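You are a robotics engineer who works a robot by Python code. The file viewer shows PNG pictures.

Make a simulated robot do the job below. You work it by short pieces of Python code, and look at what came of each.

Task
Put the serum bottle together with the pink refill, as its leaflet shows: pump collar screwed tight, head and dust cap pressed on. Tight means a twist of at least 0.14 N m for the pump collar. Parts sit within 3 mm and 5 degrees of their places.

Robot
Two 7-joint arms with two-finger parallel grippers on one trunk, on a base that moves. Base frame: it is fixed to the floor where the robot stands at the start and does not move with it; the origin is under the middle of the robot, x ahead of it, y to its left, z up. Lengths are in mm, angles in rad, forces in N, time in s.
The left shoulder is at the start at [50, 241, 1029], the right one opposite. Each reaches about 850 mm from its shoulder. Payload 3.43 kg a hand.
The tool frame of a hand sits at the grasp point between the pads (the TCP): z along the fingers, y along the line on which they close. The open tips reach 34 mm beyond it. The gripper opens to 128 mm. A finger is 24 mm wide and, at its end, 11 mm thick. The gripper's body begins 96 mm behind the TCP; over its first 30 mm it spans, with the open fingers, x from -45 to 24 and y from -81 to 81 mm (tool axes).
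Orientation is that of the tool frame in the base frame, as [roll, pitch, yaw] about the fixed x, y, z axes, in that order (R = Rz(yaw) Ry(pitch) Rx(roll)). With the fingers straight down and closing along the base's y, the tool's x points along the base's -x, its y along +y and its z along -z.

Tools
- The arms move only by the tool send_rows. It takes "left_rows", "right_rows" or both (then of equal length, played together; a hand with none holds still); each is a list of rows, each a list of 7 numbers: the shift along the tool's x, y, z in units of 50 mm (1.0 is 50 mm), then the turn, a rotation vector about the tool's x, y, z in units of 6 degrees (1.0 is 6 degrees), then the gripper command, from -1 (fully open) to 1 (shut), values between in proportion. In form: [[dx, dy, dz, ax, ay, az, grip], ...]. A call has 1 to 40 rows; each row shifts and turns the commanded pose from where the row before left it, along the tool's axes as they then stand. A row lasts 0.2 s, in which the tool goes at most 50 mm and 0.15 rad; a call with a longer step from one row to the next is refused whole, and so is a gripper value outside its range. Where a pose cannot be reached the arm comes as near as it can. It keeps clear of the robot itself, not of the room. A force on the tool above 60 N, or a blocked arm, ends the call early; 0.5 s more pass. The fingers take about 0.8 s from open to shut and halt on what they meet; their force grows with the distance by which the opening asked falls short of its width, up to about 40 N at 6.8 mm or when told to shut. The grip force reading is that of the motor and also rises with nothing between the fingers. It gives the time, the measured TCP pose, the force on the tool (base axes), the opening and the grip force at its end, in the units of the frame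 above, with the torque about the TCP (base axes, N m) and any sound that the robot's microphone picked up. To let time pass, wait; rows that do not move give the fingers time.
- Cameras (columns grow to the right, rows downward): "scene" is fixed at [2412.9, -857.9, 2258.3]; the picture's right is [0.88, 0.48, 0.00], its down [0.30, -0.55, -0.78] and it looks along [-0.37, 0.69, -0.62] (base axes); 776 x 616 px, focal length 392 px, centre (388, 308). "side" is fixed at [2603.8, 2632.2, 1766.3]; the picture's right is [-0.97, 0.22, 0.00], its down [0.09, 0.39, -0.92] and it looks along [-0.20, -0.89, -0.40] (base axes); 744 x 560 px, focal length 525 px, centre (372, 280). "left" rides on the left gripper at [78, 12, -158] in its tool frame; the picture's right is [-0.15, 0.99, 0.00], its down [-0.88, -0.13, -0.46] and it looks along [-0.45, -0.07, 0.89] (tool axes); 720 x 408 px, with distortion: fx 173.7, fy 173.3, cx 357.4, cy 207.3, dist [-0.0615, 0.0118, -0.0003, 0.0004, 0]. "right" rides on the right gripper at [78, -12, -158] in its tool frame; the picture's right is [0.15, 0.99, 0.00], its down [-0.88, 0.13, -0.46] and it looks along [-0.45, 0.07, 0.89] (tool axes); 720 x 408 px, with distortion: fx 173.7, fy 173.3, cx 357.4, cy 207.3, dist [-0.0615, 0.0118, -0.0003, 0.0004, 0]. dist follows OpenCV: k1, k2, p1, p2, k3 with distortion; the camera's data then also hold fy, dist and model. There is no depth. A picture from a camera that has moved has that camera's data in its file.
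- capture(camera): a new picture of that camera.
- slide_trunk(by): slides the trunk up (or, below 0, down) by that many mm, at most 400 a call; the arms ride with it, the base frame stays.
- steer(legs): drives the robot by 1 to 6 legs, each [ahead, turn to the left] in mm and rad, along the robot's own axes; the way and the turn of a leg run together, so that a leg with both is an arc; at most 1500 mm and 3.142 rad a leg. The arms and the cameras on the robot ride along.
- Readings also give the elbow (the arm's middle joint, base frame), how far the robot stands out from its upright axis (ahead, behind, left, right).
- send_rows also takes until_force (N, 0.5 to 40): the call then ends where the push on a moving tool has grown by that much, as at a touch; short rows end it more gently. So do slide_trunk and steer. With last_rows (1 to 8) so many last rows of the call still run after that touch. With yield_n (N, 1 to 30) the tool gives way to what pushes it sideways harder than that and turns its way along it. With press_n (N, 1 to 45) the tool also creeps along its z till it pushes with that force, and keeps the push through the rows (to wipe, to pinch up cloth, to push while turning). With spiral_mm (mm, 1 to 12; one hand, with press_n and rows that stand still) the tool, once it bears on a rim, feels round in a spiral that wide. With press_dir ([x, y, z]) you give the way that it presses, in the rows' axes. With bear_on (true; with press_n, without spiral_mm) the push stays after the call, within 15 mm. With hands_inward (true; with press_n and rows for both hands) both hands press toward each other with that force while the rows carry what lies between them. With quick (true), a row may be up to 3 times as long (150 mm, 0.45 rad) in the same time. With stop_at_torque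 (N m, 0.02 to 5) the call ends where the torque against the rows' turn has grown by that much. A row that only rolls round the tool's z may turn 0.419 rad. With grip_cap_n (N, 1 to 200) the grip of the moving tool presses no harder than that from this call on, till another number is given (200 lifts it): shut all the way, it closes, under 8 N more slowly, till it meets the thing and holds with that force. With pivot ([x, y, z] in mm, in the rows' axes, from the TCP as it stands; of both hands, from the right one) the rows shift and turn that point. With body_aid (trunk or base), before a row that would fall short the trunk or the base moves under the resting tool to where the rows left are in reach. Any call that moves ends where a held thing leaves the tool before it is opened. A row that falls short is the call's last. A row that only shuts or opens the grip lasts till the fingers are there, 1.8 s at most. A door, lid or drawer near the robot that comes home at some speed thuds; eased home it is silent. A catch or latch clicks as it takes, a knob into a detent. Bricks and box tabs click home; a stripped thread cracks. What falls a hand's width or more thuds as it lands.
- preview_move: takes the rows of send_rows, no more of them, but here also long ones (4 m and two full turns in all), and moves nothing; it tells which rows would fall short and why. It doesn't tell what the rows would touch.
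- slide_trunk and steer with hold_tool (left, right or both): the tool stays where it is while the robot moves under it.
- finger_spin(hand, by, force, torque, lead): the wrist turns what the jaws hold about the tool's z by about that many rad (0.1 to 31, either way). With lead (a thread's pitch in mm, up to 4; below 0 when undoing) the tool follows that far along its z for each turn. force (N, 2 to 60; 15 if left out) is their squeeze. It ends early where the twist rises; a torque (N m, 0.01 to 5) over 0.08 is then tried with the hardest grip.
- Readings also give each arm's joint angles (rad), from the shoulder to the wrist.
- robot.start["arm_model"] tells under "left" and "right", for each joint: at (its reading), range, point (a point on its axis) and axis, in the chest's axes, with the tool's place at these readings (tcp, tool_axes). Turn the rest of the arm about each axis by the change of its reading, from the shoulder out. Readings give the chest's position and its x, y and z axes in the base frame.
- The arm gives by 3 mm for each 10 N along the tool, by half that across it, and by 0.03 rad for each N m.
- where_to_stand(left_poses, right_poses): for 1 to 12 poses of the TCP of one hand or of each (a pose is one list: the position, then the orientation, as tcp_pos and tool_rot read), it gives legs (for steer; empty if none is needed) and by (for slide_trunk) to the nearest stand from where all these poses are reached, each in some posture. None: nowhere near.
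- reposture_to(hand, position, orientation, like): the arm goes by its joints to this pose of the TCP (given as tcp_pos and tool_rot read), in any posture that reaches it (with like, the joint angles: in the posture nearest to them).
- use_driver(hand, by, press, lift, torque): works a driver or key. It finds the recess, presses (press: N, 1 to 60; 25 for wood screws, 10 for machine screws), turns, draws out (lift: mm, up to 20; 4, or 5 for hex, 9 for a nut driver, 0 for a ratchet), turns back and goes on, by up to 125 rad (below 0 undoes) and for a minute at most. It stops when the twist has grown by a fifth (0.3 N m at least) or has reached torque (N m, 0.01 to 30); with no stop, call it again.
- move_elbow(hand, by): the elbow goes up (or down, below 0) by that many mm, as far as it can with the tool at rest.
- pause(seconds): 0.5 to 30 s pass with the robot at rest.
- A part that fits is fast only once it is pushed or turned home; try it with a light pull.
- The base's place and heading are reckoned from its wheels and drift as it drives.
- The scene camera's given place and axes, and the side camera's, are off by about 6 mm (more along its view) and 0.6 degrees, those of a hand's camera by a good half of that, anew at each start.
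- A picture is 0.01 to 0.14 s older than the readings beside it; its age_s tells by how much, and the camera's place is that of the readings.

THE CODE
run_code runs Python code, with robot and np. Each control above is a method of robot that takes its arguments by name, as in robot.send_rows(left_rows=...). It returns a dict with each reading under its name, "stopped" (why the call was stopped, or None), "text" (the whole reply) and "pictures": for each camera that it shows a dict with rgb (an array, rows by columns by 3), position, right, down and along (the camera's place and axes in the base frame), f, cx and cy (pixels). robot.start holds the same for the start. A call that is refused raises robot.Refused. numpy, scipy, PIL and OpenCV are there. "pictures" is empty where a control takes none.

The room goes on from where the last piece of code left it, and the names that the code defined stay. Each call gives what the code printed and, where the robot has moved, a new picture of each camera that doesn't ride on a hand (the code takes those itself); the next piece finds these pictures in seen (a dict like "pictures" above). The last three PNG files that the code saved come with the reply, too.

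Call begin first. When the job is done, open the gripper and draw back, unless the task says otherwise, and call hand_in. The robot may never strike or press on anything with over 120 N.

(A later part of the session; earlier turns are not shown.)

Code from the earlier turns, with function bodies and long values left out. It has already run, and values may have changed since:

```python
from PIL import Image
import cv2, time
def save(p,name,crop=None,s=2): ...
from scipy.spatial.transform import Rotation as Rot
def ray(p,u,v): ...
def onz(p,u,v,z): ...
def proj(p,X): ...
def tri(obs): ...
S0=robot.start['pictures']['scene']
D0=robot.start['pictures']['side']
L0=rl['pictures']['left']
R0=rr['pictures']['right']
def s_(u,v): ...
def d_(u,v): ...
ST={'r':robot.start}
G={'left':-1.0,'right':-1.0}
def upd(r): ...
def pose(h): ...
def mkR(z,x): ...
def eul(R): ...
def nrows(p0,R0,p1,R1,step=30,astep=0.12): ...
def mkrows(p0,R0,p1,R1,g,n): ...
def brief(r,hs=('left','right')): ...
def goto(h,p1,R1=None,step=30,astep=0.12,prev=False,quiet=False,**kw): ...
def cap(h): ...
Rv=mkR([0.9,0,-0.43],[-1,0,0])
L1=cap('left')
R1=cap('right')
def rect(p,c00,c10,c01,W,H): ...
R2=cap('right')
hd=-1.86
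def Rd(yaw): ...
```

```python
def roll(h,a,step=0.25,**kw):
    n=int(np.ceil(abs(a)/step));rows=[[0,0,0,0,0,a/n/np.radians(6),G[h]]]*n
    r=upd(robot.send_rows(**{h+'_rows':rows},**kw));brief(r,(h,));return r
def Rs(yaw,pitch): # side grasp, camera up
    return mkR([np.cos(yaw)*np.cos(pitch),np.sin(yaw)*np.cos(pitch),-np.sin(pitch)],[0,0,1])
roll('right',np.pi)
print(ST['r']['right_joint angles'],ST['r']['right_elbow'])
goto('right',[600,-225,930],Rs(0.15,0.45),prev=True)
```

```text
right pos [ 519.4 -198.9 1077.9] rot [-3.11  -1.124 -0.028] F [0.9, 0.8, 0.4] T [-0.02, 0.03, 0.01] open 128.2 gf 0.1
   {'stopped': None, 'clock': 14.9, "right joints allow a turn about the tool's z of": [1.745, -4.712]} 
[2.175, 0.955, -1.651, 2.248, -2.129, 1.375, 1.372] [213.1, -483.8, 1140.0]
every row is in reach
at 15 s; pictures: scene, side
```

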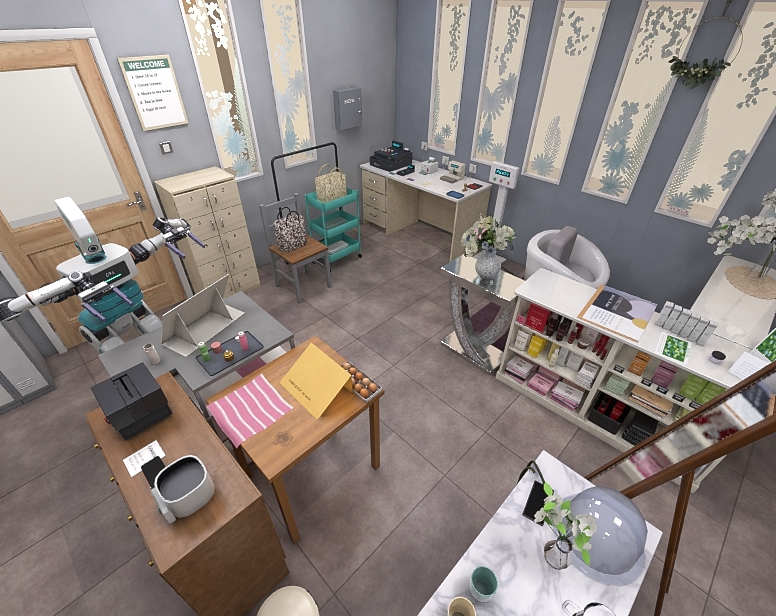

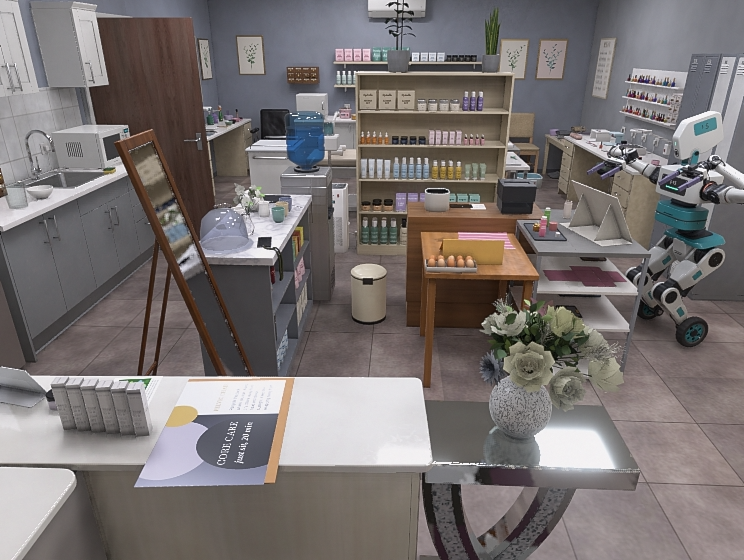

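```python
goto('right',[590,-225,930],Rs(0.15,0.45))
R3=cap('right')
goto('right',[620,-215,865],Rs(0.2,0.35))
R4=cap('right')
def crop(p,X,half,name,s=8,grid=True,marks=None):
    uv=proj(p,X)[0] if len(X)==3 else np.array(X,float)
    u0,v0=int(uv[0]-half),int(uv[1]-half)
    im=Image.fromarray(p['rgb']).crop((u0,v0,u0+2*half,v0+2*half)).resize((2*half*s,2*half*s),Image.BICUBIC)
    from PIL import ImageDraw
    d=ImageDraw.Draw(im)
    if grid:
        for u in range((u0//10+1)*10,u0+2*half,10):
            x=(u-u0+.5)*s;d.line([x,0,x,8],fill=(255,255,0));d.text((x+2,8),str(u),fill=(255,255,0))
        for v in range((v0//10+1)*10,v0+2*half,10):
            y=(v-v0+.5)*s;d.line([0,y,8,y],fill=(255,255,0));d.text((10,y-5),str(v),fill=(255,255,0))
    if marks is not None:
        for m in proj(p,np.array(marks)):
            x,y=(m[0]-u0+.5)*s,(m[1]-v0+.5)*s;d.ellipse([x-1,y-1,x+1,y+1],fill=(0,255,0))
    if name: im.save(name);print(name,'origin',u0,v0,'scale',s)
    return im
def hcat(ims,name):
    W=sum(i.width for i in ims);H=max(i.height for i in ims);o=Image.new('RGB',(W,H));x=0
    for i in ims:o.paste(i,(x,0));x+=i.width
    o.save(name)
def circ(c,r,n=24):
    a=np.linspace(0,2*np.pi,n,endpoint=False);return np.array(c)+r*np.stack([np.cos(a),np.sin(a),0*a],1)
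B=[710,-193,855]
crop(R2,B,50,'a.png');crop(R3,B,50,'b.png');crop(R4,B,50,'c.png')
```

```text
right pos [ 588.5 -227.4  929.2] rot [ 3.128 -1.124  0.167] F [-0.8, -0.4, -0.3] T [0.01, 0.0, -0.02] open 128.2 gf 0.0
   {'stopped': None, 'clock': 16.6, "right joints allow a turn about the tool's z of": [2.793, -4.712]} 
right pos [ 621.5 -215.   865.8] rot [-3.141 -1.22   0.2  ] F [0.4, -1.4, 1.1] T [0.02, -0.01, 0.03] open 128.2 gf 0.1
   {'stopped': None, 'clock': 18.2, "right joints allow a turn about the tool's z of": [2.967, -3.84]} 
a.png origin 317 49 scale 8
b.png origin 298 125 scale 8
c.png origin 307 113 scale 8
at 18 s; pictures: scene, side, a.png, b.png, c.png
```

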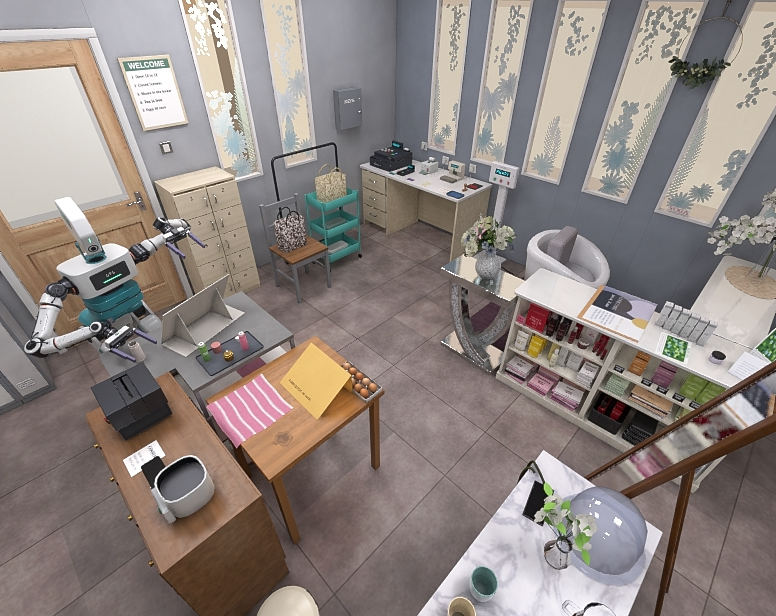

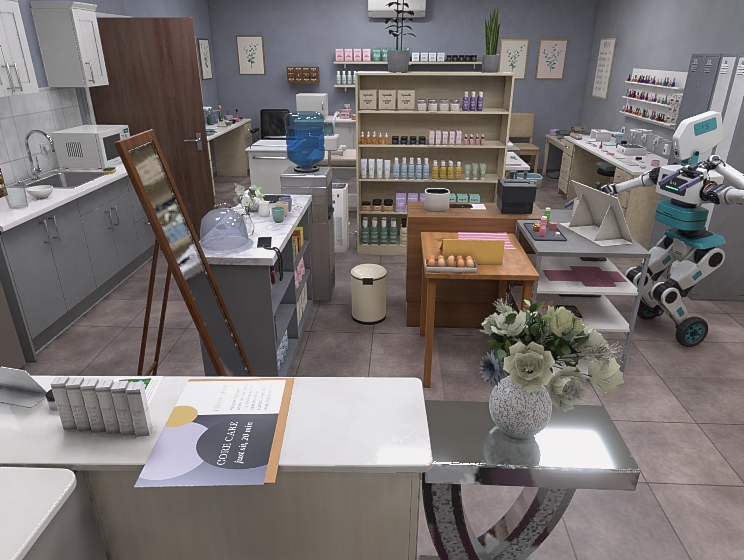

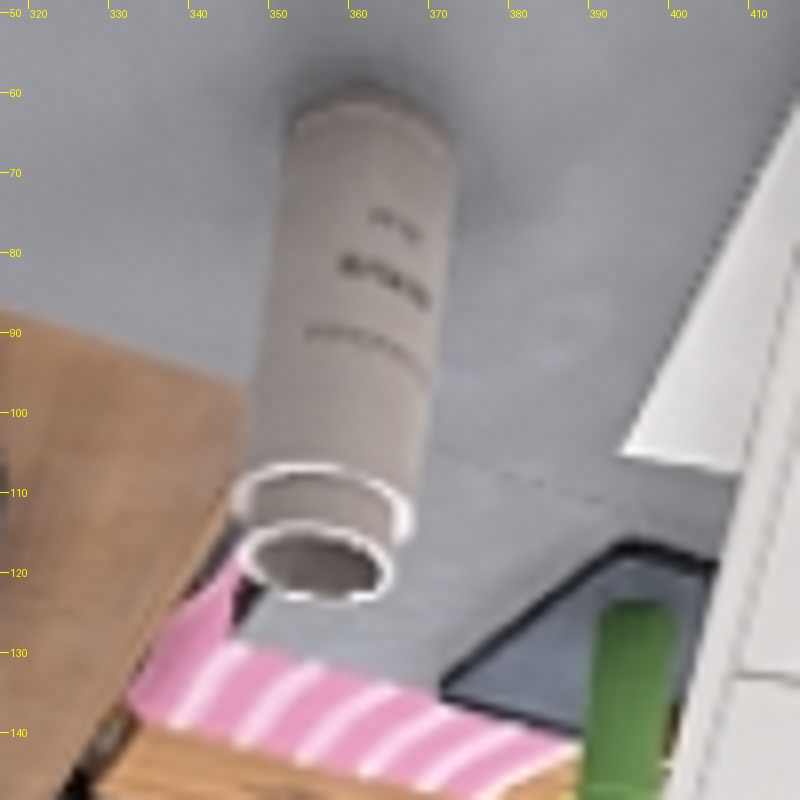

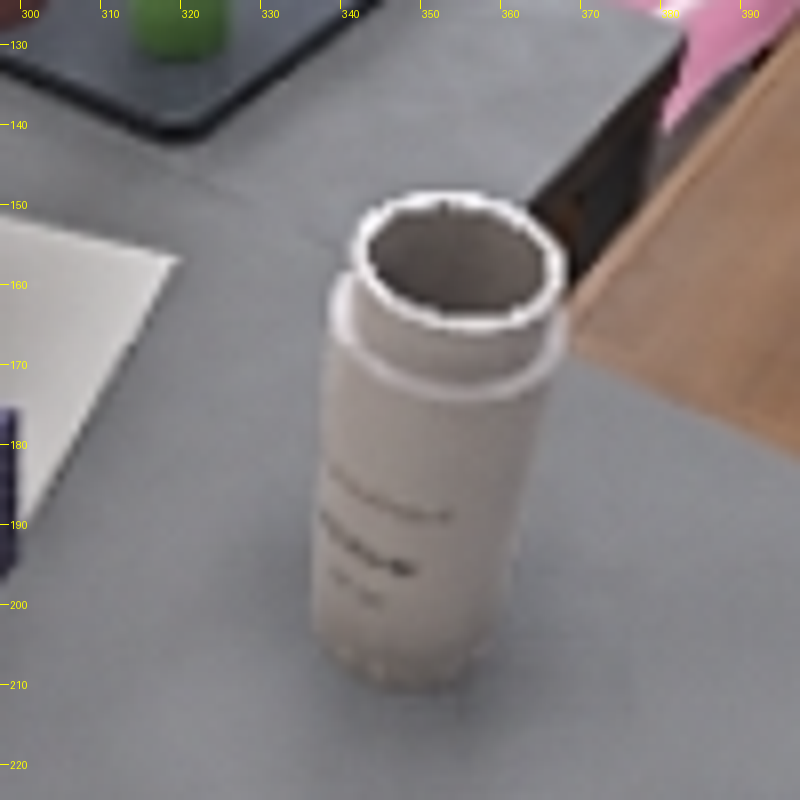

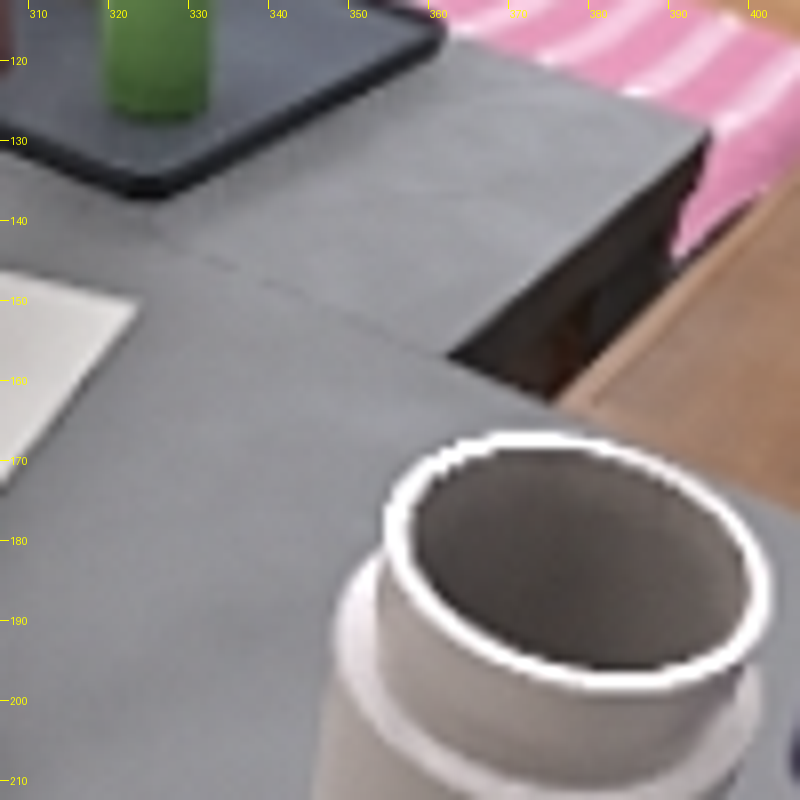

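```python
X,e=tri([(R2,355.8,118.6),(R3,354.6,156.8),(R4,378.7,182.5)]);print(X,e)
print(tri([(R3,354.6,156.8),(R4,378.7,182.5)]),tri([(R2,355.8,118.6),(R4,378.7,182.5)]))
print('base corner',tri([(R2,394,105.3),(R3,320,156.7),(R4,323.8,150.3)]))
print('table corner',tri([(R3,383.2,129),(R4,395.3,128.6)]))
for p in (R2,R3,R4): print(p['position'])
save(R4,'r.png')
```

```text
[ 563.409 -218.901  973.797] [8.3, 26.1, 25.3]
(array([ 460.499, -229.375, 1052.694]), [24.1, 24.1]) (array([ 465.903, -218.938, 1018.11 ]), [8.3, 8.3])
base corner (array([ 777.775, -116.334,  821.039]), [4.9, 4.3, 1.2])
table corner (array([1003.046, -234.848,  807.164]), [1.0, 1.0])
[ 342.6 -210.2 1077.2]
[ 479.1 -231.2 1068.8]
[ 498.4 -227.6  993.7]
at 18 s; pictures: r.png
```

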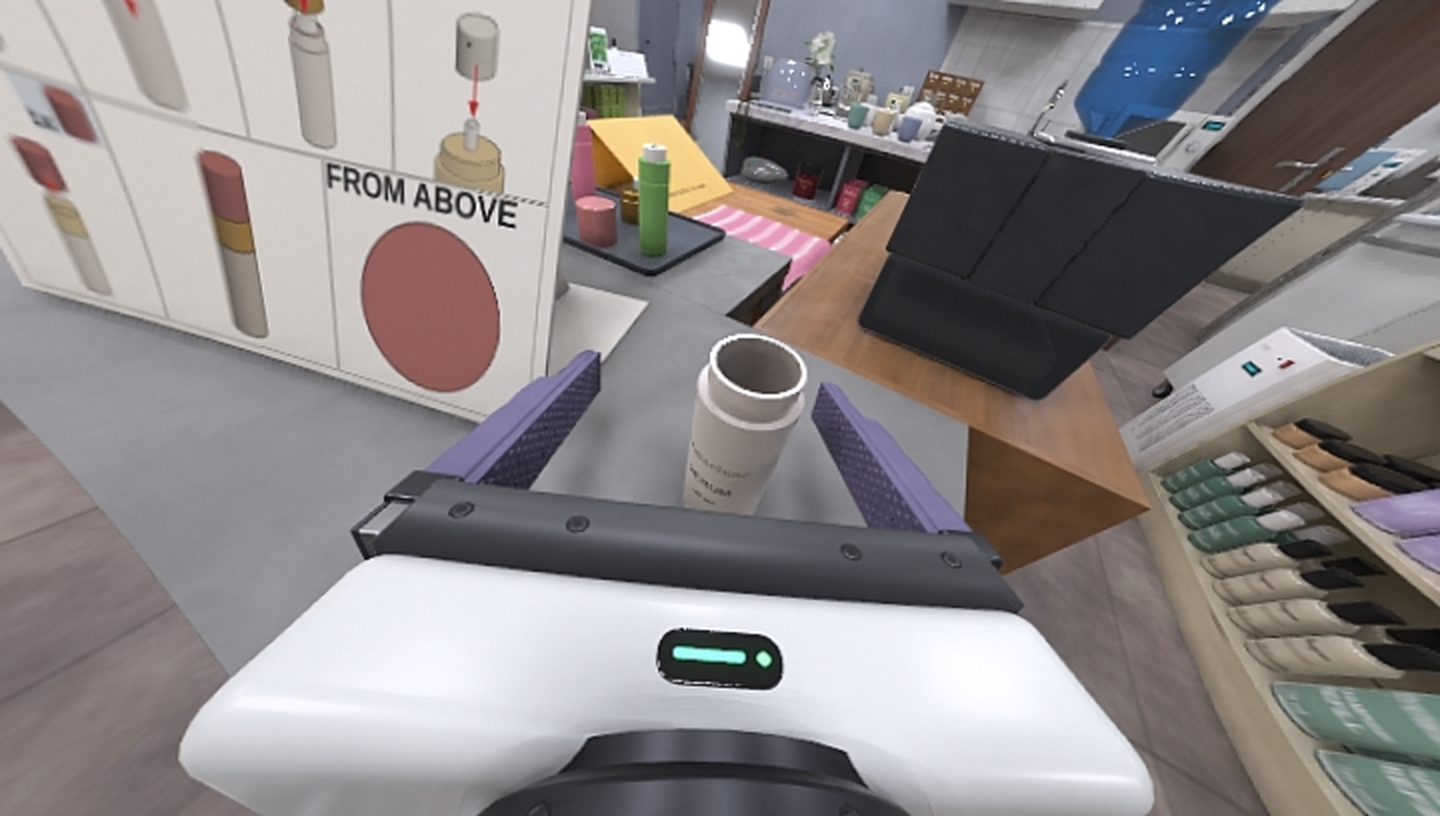

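```python
print(tri([(R2,355.8,118.6),(R3,354.6,156.8)]))
for p,u,v in [(R2,355.8,118.6),(R3,354.6,156.8),(R4,378.7,182.5)]: print(onz(p,u,v,912))
hcat([crop(S0,(145,350),40,None),crop(seen['scene'],(145,350),40,None)],'a.png')
hcat([crop(D0,(575,208),40,None),crop(seen['side'],(575,208),40,None)],'b.png')
R5=cap('right');hcat([crop(R4,(370,200),70,None,5),crop(R5,(370,200),70,None,5)],'c.png')
print(ST['r']['text'])
```

```text
(array([ 678.358, -207.56 ,  918.132]), [4.5, 4.5])
[ 685.713 -211.463  912.   ]
[ 690.476 -202.164  912.   ]
[ 605.845 -228.852  912.   ]
clock: 18.2
left_tcp_pos: [448.8, 328.4, 1129.5]
left_tool_rot: [-3.133, 1.124, -3.127]
left_force: [-0.2, 0.5, -0.3]
left_torque: [-0.02, 0.01, -0.01]
left_opening: 128.1
left_grip_force: 0.0
left_joint angles: [2.608, 1.412, -1.794, 2.29, 1.349, -1.354, 0.909]
left_elbow: [89.2, 544.4, 1085.0]
right_tcp_pos: [621.5, -215.0, 865.8]
right_tool_rot: [-3.141, -1.22, 0.2]
right_force: [0.4, -1.4, 1.1]
right_torque: [0.02, -0.01, 0.03]
right_opening: 128.2
right_grip_force: 0.1
right_joint angles: [0.74, 0.883, -0.817, 1.998, -2.857, 0.883, 0.894]
right_elbow: [203.1, -470.6, 884.9]
right joints allow a turn about the tool's z of: [2.967, -3.84]
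trunk travel left (down, up): [-200.0, 201.0]
robot x, y, heading: [1.7, -2.0, -0.002]
stands out: [671.0, 280.0, 608.0, 545.0]
chest position: [0.1, 0.0, 1027.7]
chest axes: [[1.0, -0.0001, 0.0], [0.0001, 1.0, 0.0], [0.0, 0.0, 1.0]]
at 18 s; pictures: a.png, b.png, c.png
```

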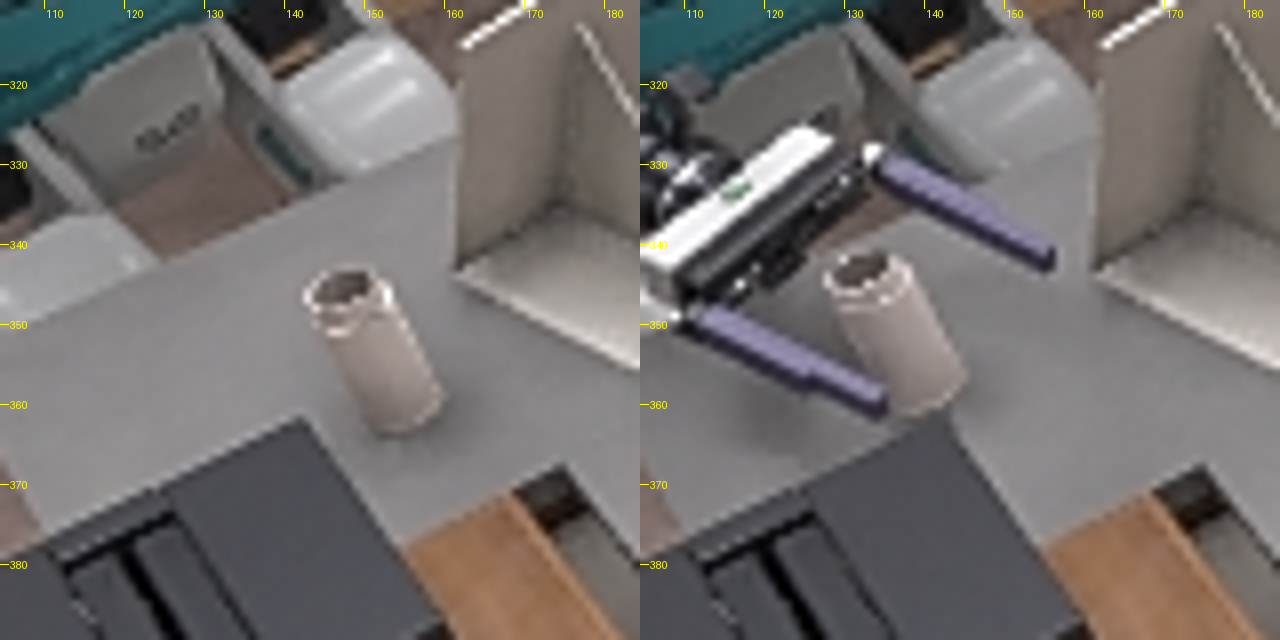

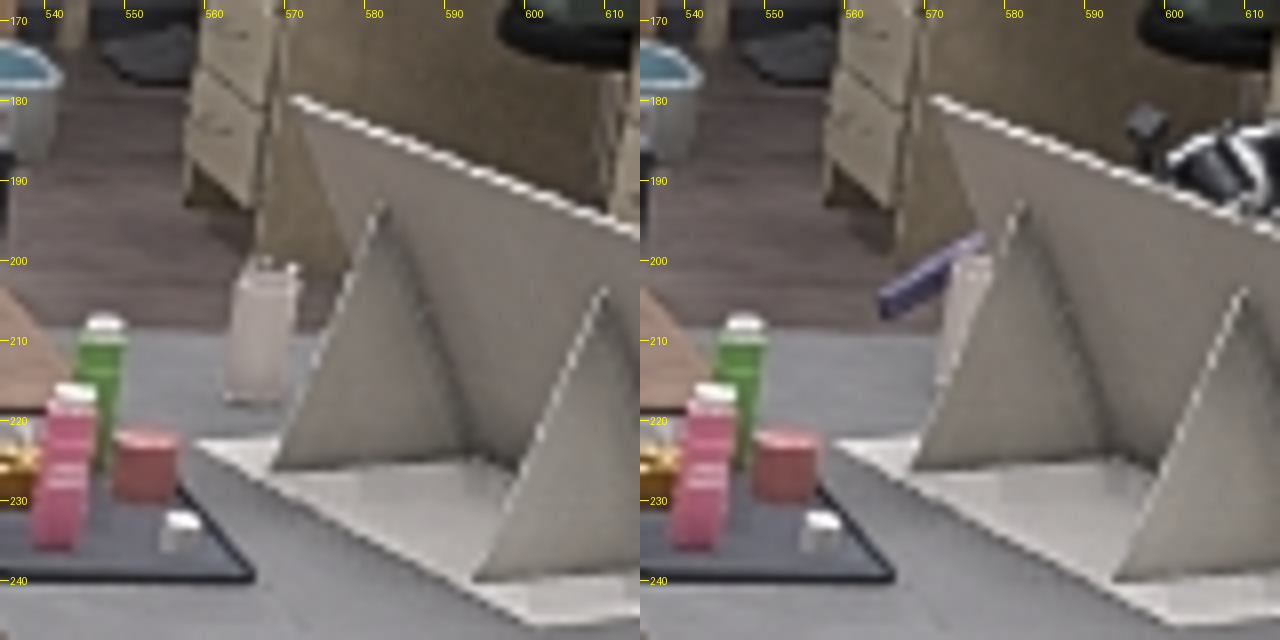

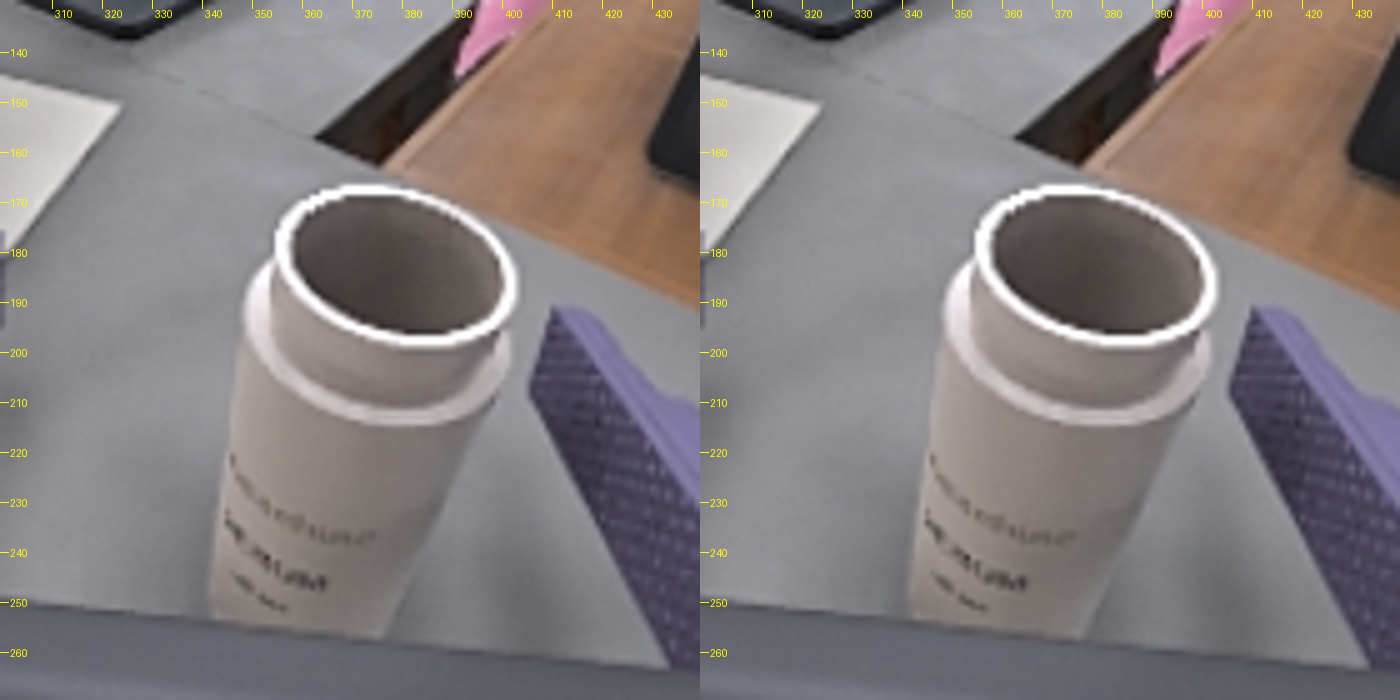

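```python
p,R=pose('right')
goto('right',p-110*R[:,2],R,step=20)
R6=cap('right')
CR=[R1,R2,R3,R4,R6]
def Rz(a): return Rot.from_rotvec([0,0,a]).as_matrix()
goto('right',[500,-200,1030],Rs(0.3,0.55),quiet=True);CR.append(cap('right'))
goto('right',[600,-20,1000],Rs(0.6,0.3),quiet=True);CR.append(cap('right'))
goto('right',[620,70,960],Rs(0.1,0.15),quiet=True);CR.append(cap('right'))
goto('right',[620,70,1000],Rs(0.2,0.5)@Rz(-0.8),quiet=True);CR.append(cap('right'))
goto('right',[620,70,1000],Rs(0.1,0.5)@Rz(-1.6),quiet=True);CR.append(cap('right'))
goto('right',[620,50,1010],Rs(0.3,0.6)@Rz(-2.4),quiet=True);CR.append(cap('right'))
goto('right',[620,70,1020],Rs(0.1,0.7)@Rz(-3.14),quiet=True);CR.append(cap('right'))
goto('right',[600,0,1020],Rs(0.3,0.5)@Rz(-1.5),quiet=True);CR.append(cap('right'))
goto('right',[600,0,1000],Rs(0.4,0.4),quiet=True);CR.append(cap('right'))
goto('right',[600,40,1000],Rs(0.3,0.5)@Rz(1.2),quiet=True);CR.append(cap('right'))
goto('right',[480,-200,1030],Rs(0.2,0.5));CR.append(cap('right'))
def sheet(ps,name,cols=4):
    rows=(len(ps)+cols-1)//cols;o=Image.new('RGB',(360*cols,204*rows))
    for i,p in enumerate(ps): o.paste(Image.fromarray(p['rgb']).resize((360,204)),(360*(i%cols),204*(i//cols)))
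    o.save(name)
sheet(CR,'a.png')
```

```text
right pos [ 519.4 -233.6  903.8] rot [-3.141 -1.22   0.191] F [0.3, -0.4, 0.4] T [0.03, -0.03, 0.01] open 128.2 gf 0.0
   {'stopped': None, 'clock': 19.9, "right joints allow a turn about the tool's z of": [3.316, -4.189]} 
right pos [ 476.6 -200.4 1029.4] rot [ 3.129 -1.08   0.209] F [-0.1, -0.2, -0.1] T [-0.02, 0.02, -0.02] open 128.2 gf 0.1
   {'stopped': None, 'clock': 43.9, "right joints allow a turn about the tool's z of": [1.92, -4.363]}
at 44 s; pictures: scene, side, a.png
```

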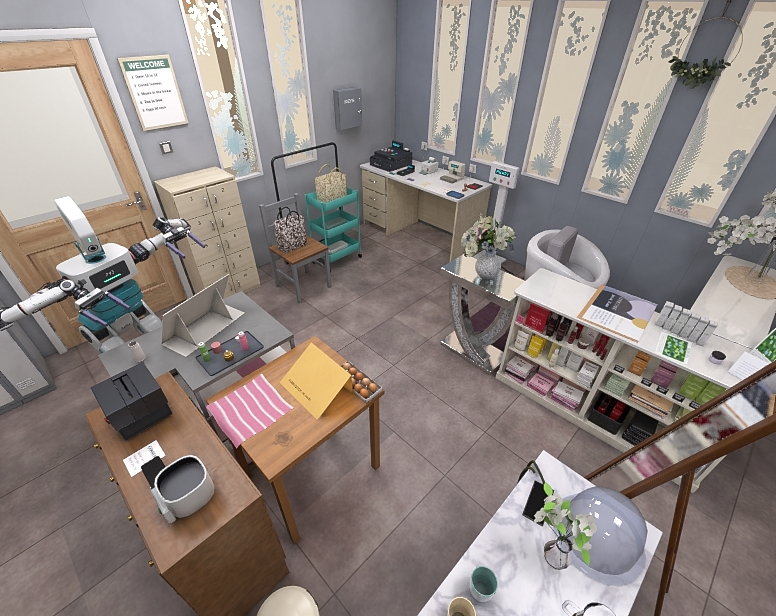

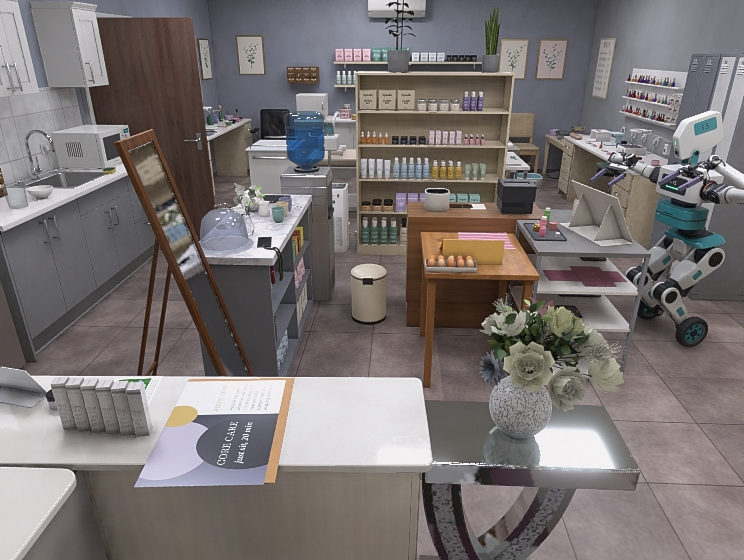

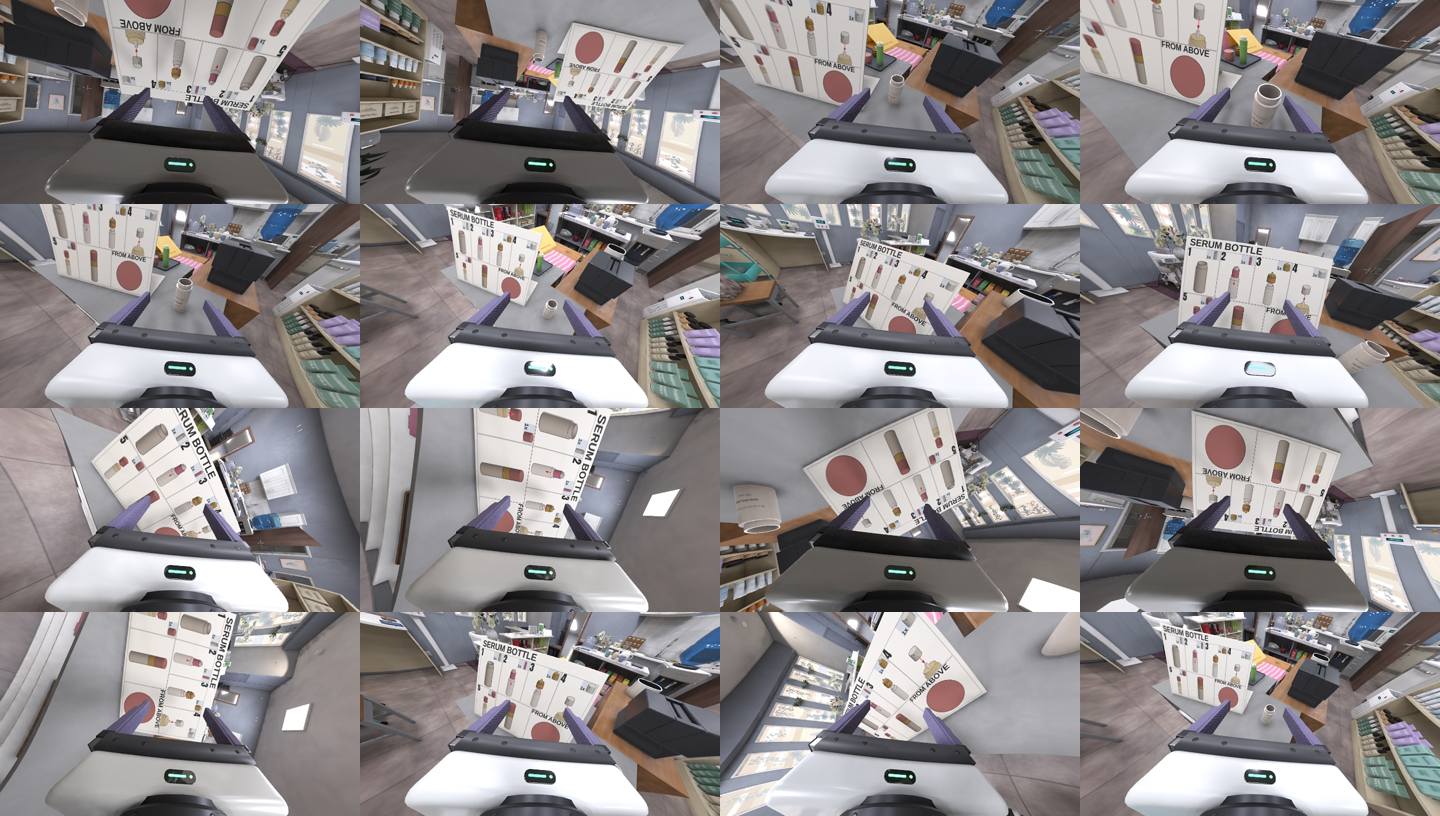

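```python
CL=[L1]
Rb=lambda y,p,r: Rs(y,p)@Rz(np.pi+r)
goto('left',[560,250,1040],Rb(-0.3,0.6,0),quiet=True);CL.append(cap('left'))
goto('left',[620,160,1020],Rb(0,0.65,0),quiet=True);CL.append(cap('left'))
goto('left',[620,160,1010],Rb(-0.2,0.6,-0.9),quiet=True);CL.append(cap('left'))
goto('left',[620,180,1010],Rb(-0.1,0.5,0.8),quiet=True);CL.append(cap('left'))
goto('left',[620,160,1000],Rb(-0.1,0.5,1.6),quiet=True);CL.append(cap('left'))
goto('left',[620,160,990],Rb(-0.3,0.4,2.4),quiet=True);CL.append(cap('left'))
goto('left',[620,140,960],Rb(-0.1,0.2,3.14),quiet=True);CL.append(cap('left'))
goto('left',[600,280,960],Rb(-0.5,0.3,3.14),quiet=True);CL.append(cap('left'))
goto('left',[600,120,980],Rb(0.1,0.4,3.0),quiet=True);CL.append(cap('left'))
goto('left',[560,240,1040],Rb(-0.2,0.55,1.6),quiet=True);CL.append(cap('left'))
goto('left',[450,300,1100],Rb(-0.2,0.7,0));CL.append(cap('left'))
sheet(CL,'a.png')
```

```text
left pos [ 451.3  299.6 1102.1] rot [3.139 0.866 2.937] F [-0.4, 0.1, 0.6] T [0.01, -0.02, -0.03] open 128.1 gf 0.0
   {'stopped': None, 'clock': 66.2, "left joints allow a turn about the tool's z of": [3.665, -2.269]}
at 66 s; pictures: scene, side, a.png
```

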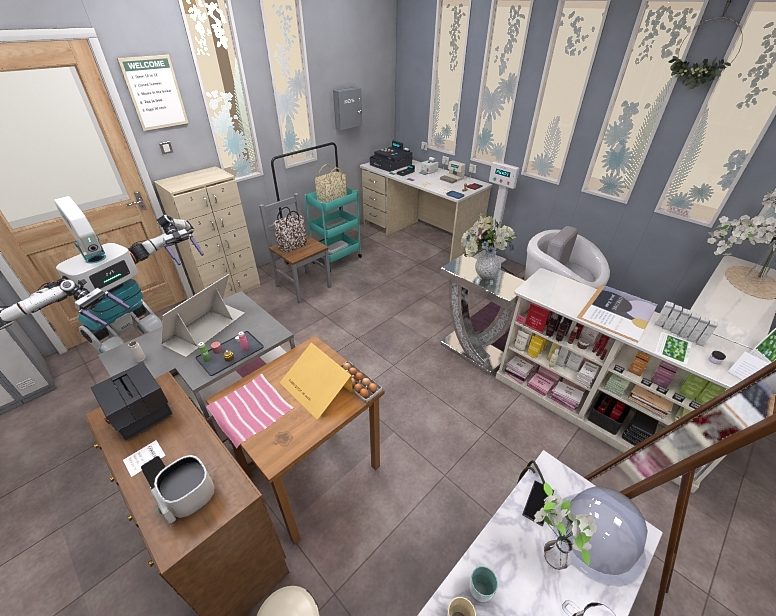

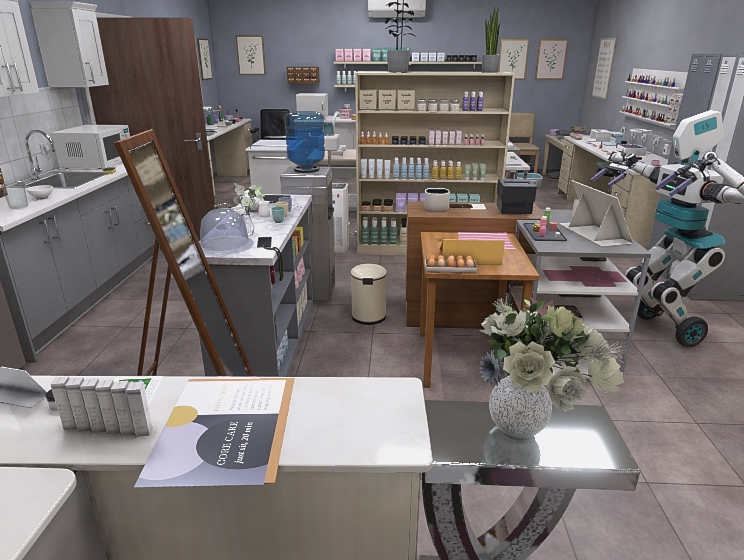

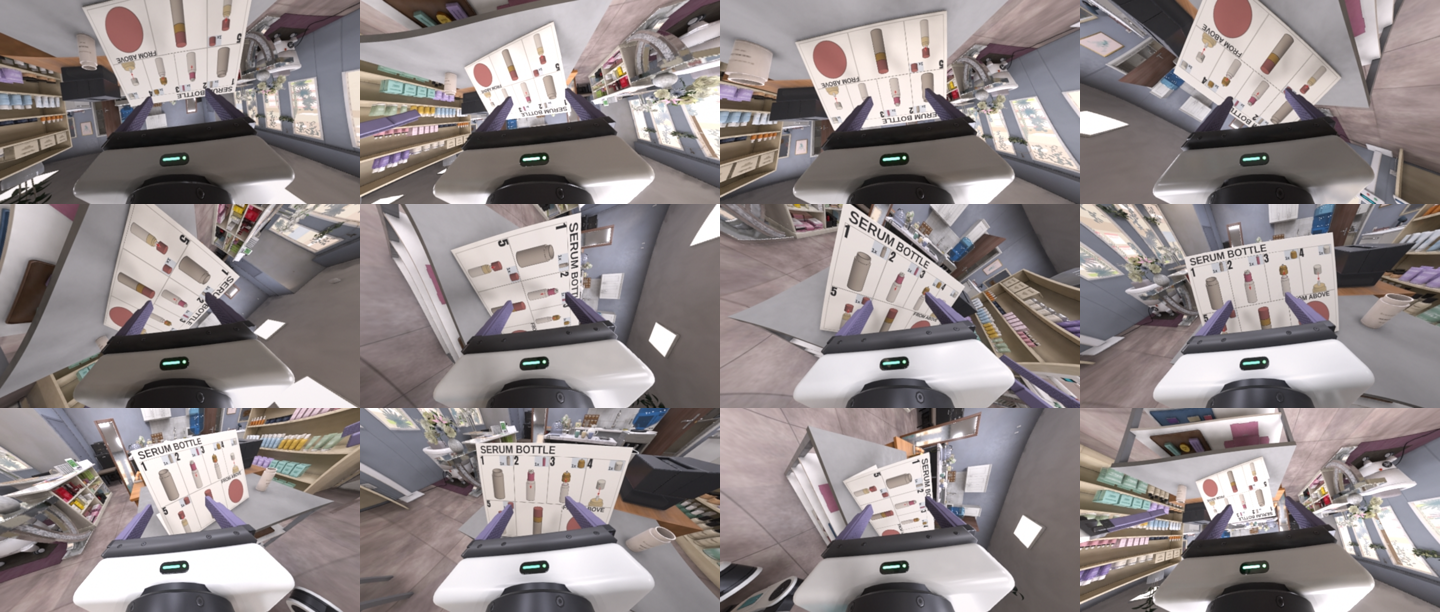

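```python
from scipy.optimize import least_squares
sift=cv2.SIFT_create(contrastThreshold=0.02)
def gmask(h):
    m=np.full((408,720),255,np.uint8)
    poly=np.array([(80,408),(80,360),(170,262),(185,238),(215,225),(262,183),(294,170),(304,175),(304,200),(272,243),(420,255),(402,210),(407,187),(422,190),(485,255),(505,268),(520,305),(585,385),(585,408)])
    if h=='left': poly=np.stack([720-poly[:,0],poly[:,1]],1)
    cv2.fillPoly(m,[poly.astype(np.int32)],0);return cv2.erode(m,np.ones((13,13),np.uint8))
def feats(p,h):
    g=cv2.resize(cv2.cvtColor(np.asarray(p['rgb']),cv2.COLOR_RGB2GRAY),None,fx=2,fy=2,interpolation=cv2.INTER_CUBIC)
    k,d=sift.detectAndCompute(g,cv2.resize(gmask(h),None,fx=2,fy=2))
    uv=(np.array([x.pt for x in k])-0.25+.5)/2-.5
    K=np.array([[p['f'],0,p['cx']],[0,p['fy'],p['cy']],[0,0,1.]])
    xy=cv2.undistortPointsIter(uv[:,None,:],K,np.array(p['dist'],float),None,None,(3,100,1e-9))[:,0]
    d=np.sqrt(d/d.sum(1,keepdims=True))
    return np.c_[xy,np.ones(len(xy))],d.astype(np.float32)
V=[(p,'right') for p in CR]+[(p,'left') for p in CL]
F=[feats(p,h) for p,h in V]
def camRt(p):
    R=np.stack([p['right'],p['down'],p['along']],1);U,_,Vt=np.linalg.svd(R);return U@Vt,np.array(p['position'],float)
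RT=[camRt(p) for p,h in V]
bf=cv2.BFMatcher();M=[]
def resid(o1,d1,o2,d2):
    d1=d1/np.linalg.norm(d1,axis=1,keepdims=True);d2=d2/np.linalg.norm(d2,axis=1,keepdims=True)
    b=o2-o1;n=np.cross(d1,d2);nn=np.linalg.norm(n,axis=1)
    t1=(np.cross(b,d2)*n).sum(1)/nn**2;t2=(np.cross(b,d1)*n).sum(1)/nn**2
    e=(b*n).sum(1)/np.sqrt((np.cross(b,d1)**2).sum(1)+(np.cross(b,d2)**2).sum(1))
    return e*173,t1,t2
for i in range(len(V)):
    for j in range(i+1,len(V)):
        if np.linalg.norm(RT[i][1]-RT[j][1])<40: continue
        m=[a for a,b in bf.knnMatch(F[i][1],F[j][1],k=2) if a.distance<0.7*b.distance]
        if not m: continue
        a=F[i][0][[x.queryIdx for x in m]];b=F[j][0][[x.trainIdx for x in m]]
        e,t1,t2=resid(np.tile(RT[i][1],(len(a),1)),a@RT[i][0].T,np.tile(RT[j][1],(len(a),1)),b@RT[j][0].T)
        ok=(abs(e)<7)&(t1>150)&(t2>150)
        for x,y,t in zip(a[ok],b[ok],t1[ok]): M.append((i,j,*x,*y,t))
M=np.array(M);print(len(M),(M[:,8]<600).sum())
I=M[:,0].astype(int);J=M[:,1].astype(int)
def fres(x):
    Rs_=[];ts=[]
    for (R,t),(p,h) in zip(RT,V):
        c=x[:6] if h=='right' else x[6:12]
        Rs_.append(R@Rot.from_rotvec(c[:3]/100).as_matrix());ts.append(t+R@c[3:])
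    Rs_=np.array(Rs_);ts=np.array(ts)
    return resid(ts[I],np.einsum('nij,nj->ni',Rs_[I],M[:,2:5]),ts[J],np.einsum('nij,nj->ni',Rs_[J],M[:,5:8]))[0]
print('before',np.median(abs(fres(np.zeros(12)))))
s=least_squares(fres,np.zeros(12),loss='soft_l1',f_scale=0.5);s=least_squares(fres,s.x,loss='cauchy',f_scale=0.4)
print(s.x,np.median(abs(s.fun)))
for k in range(len(V)): print(k,((I==k)|(J==k)).sum(),round(np.median(abs(s.fun[(I==k)|(J==k)])),2),end=' | ')
```

```text
27840 20887
before 0.7219830047537613
[-0.726  0.003  0.369  2.988 -0.415 -2.57   0.399  1.274  0.099 -1.427  0.543 -5.367] 0.3401982342540495
0 1929 0.31 | 1 1460 0.28 | 2 2597 0.29 | 3 1653 0.24 | 4 2815 0.27 | 5 2053 0.38 | 6 2643 0.28 | 7 2203 0.37 | 8 2069 0.38 | 9 1606 0.45 | 10 1913 0.36 | 11 1577 0.29 | 12 2539 0.3 | 13 3079 0.26 | 14 1226 0.38 | 15 2532 0.3 | 16 2208 0.41 | 17 1544 0.41 | 18 2181 0.69 | 19 1539 0.3 | 20 1322 0.35 | 21 1293 0.48 | 22 1763 0.38 | 23 2563 0.41 | 24 2237 0.39 | 25 2584 0.38 | 26 1437 0.36 | 27 1115 0.41 |
at 66 s; pictures: none, as the robot has not moved
```

```python
CAL={'right':s.x[:6].copy(),'left':s.x[6:].copy()}
def fix(p,h):
    R,t=camRt(p);c=CAL[h];R2_=R@Rot.from_rotvec(c[:3]/100).as_matrix()
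    q=dict(p);q['raw']=p;q['position']=t+R@c[3:];q['right'],q['down'],q['along']=R2_.T;return q
def cap(h):
    r=robot.capture(camera=h);q=fix(r['pictures'][h],h);q['tool']=pose(h);return q
print(tri([(fix(R2,'right'),355.8,118.6),(fix(R3,'right'),354.6,156.8)]))
pr=cap('right');pl=cap('left')
ims=[]
for q,h in((pr,'right'),(pl,'left')):
    p,R=q['tool'];pts=[p+R@np.array([x,y,34.]) for x in(-12,0,12) for y in(-64,64)]
    print(h,R.T@(q['position']-p))
    ims.append(crop(q,(360,190),80,None,4,marks=pts))
hcat(ims,'a.png')
Bv=[fix(R4,'right'),fix(R6,'right'),fix(CR[5],'right'),fix(CR[7],'right'),fix(CL[7],'left'),fix(CL[9],'left')]
B=np.array([606,-229,912.])
hcat([crop(p,B,40,None,6,marks=circ(B,17)) for p in Bv[:3]],'b.png')
hcat([crop(p,B,40,None,6,marks=circ(B,17)) for p in Bv[3:]],'c.png')
```

```text
(array([ 690.747, -206.576,  911.043]), [1.3, 1.3])
right [  78.606  -10.162 -159.406]
left [  80.202   12.434 -162.342]
at 66 s; pictures: a.png, b.png, c.png
```

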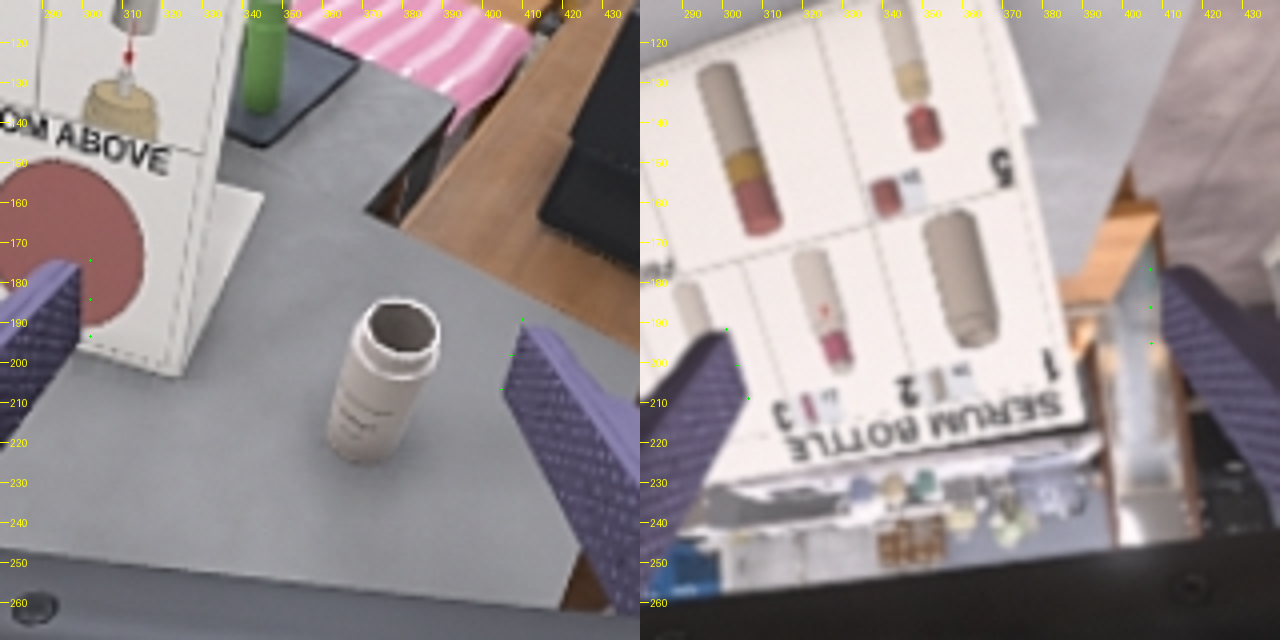

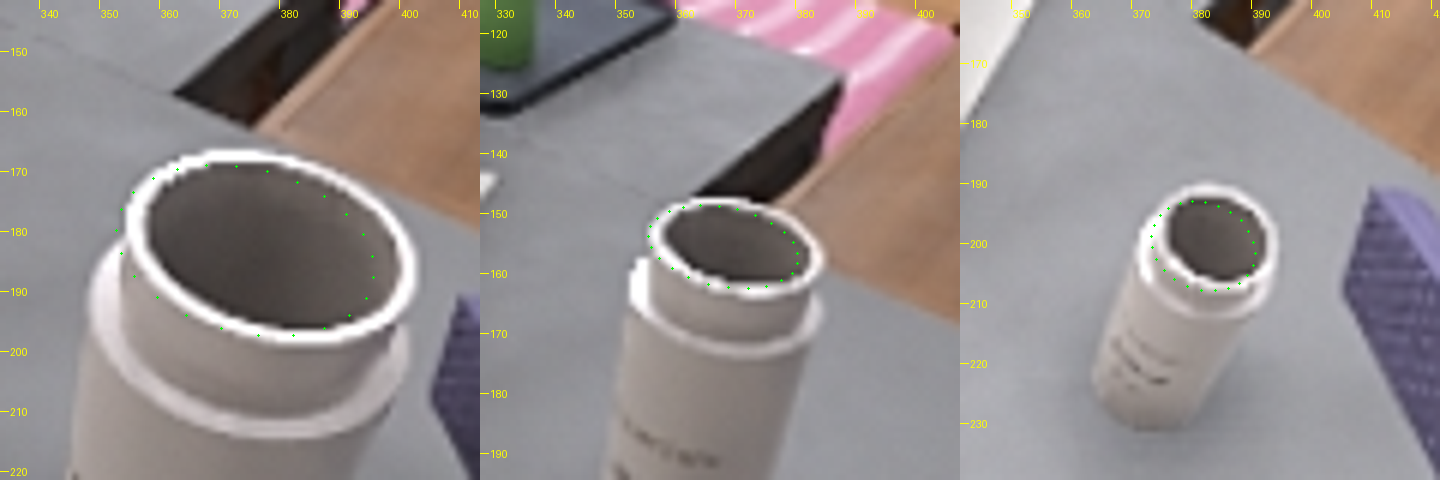

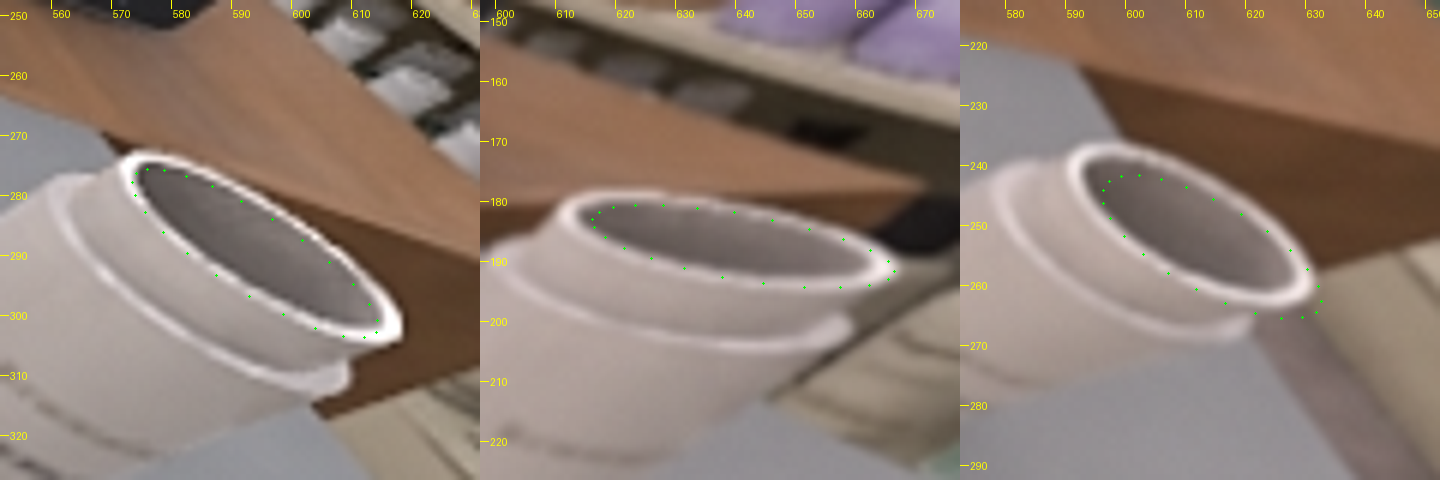

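```python
def err(h,p1,R1):
    p,R=pose(h);return np.array(p1)-p,Rot.from_matrix(R1@R.T).as_rotvec()
def fine(h,p1,R1,tol=0.5,atol=0.005,n=3,quiet=False,**kw):
    r=goto(h,p1,R1,quiet=True,**kw)
    for i in range(n):
        if r['stopped']: break
        e,a=err(h,p1,R1)
        if np.linalg.norm(e)<tol and np.linalg.norm(a)<atol: break
        r=goto(h,p1,R1,quiet=True)
    if not quiet: print('err',*err(h,p1,R1));brief(r,(h,))
    return r
def grip(h,opening=None,n=1,**kw):
    G[h]=1.0 if opening is None else float(np.clip(1-2*opening/128.,-1,1))
    r=upd(robot.send_rows(**{h+'_rows':[[0,0,0,0,0,0,G[h]]]*n},**kw));brief(r,(h,));return r
X,e=tri([(Bv[0],378.7,182.5),(Bv[1],370,155.4),(Bv[2],383.9,198.4),(Bv[3],594.5,288.5),(pr,379.6,191)]);print(X,e)
B=X.copy()
Rg=Rs(0.2,0.35);pg=np.array([B[0],B[1],855.])
goto('right',pg-100*Rg[:,2],Rg)
q1=cap('right')
fine('right',pg-50*Rg[:,2],Rg,step=15)
q2=cap('right')
hcat([crop(q,B-[0,0,20],50,None,6,marks=circ(B,18.5)) for q in (q1,q2)],'a.png')
```

```text
[ 608.091 -231.27   912.602] [1.5, 1.0, 2.8, 1.7, 1.4]
right pos [ 517.  -248.   889.3] rot [ 3.139 -1.221  0.203] F [0.5, 0.4, -0.1] T [-0.02, -0.01, -0.04] open 128.2 gf 0.1
   {'stopped': None, 'clock': 68.7, "right joints allow a turn about the tool's z of": [3.316, -4.014]} 
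err [-1.442  0.099 -0.255] [ 0.001 -0.001 -0.002]
right pos [ 563.5 -240.7  872.4] rot [ 3.139 -1.22   0.204] F [-1.1, 0.4, 0.4] T [-0.03, 0.0, -0.02] open 128.2 gf 0.1
   {'stopped': None, 'clock': 71.6, "right joints allow a turn about the tool's z of": [3.491, -4.014]}
at 72 s; pictures: scene, side, a.png
```

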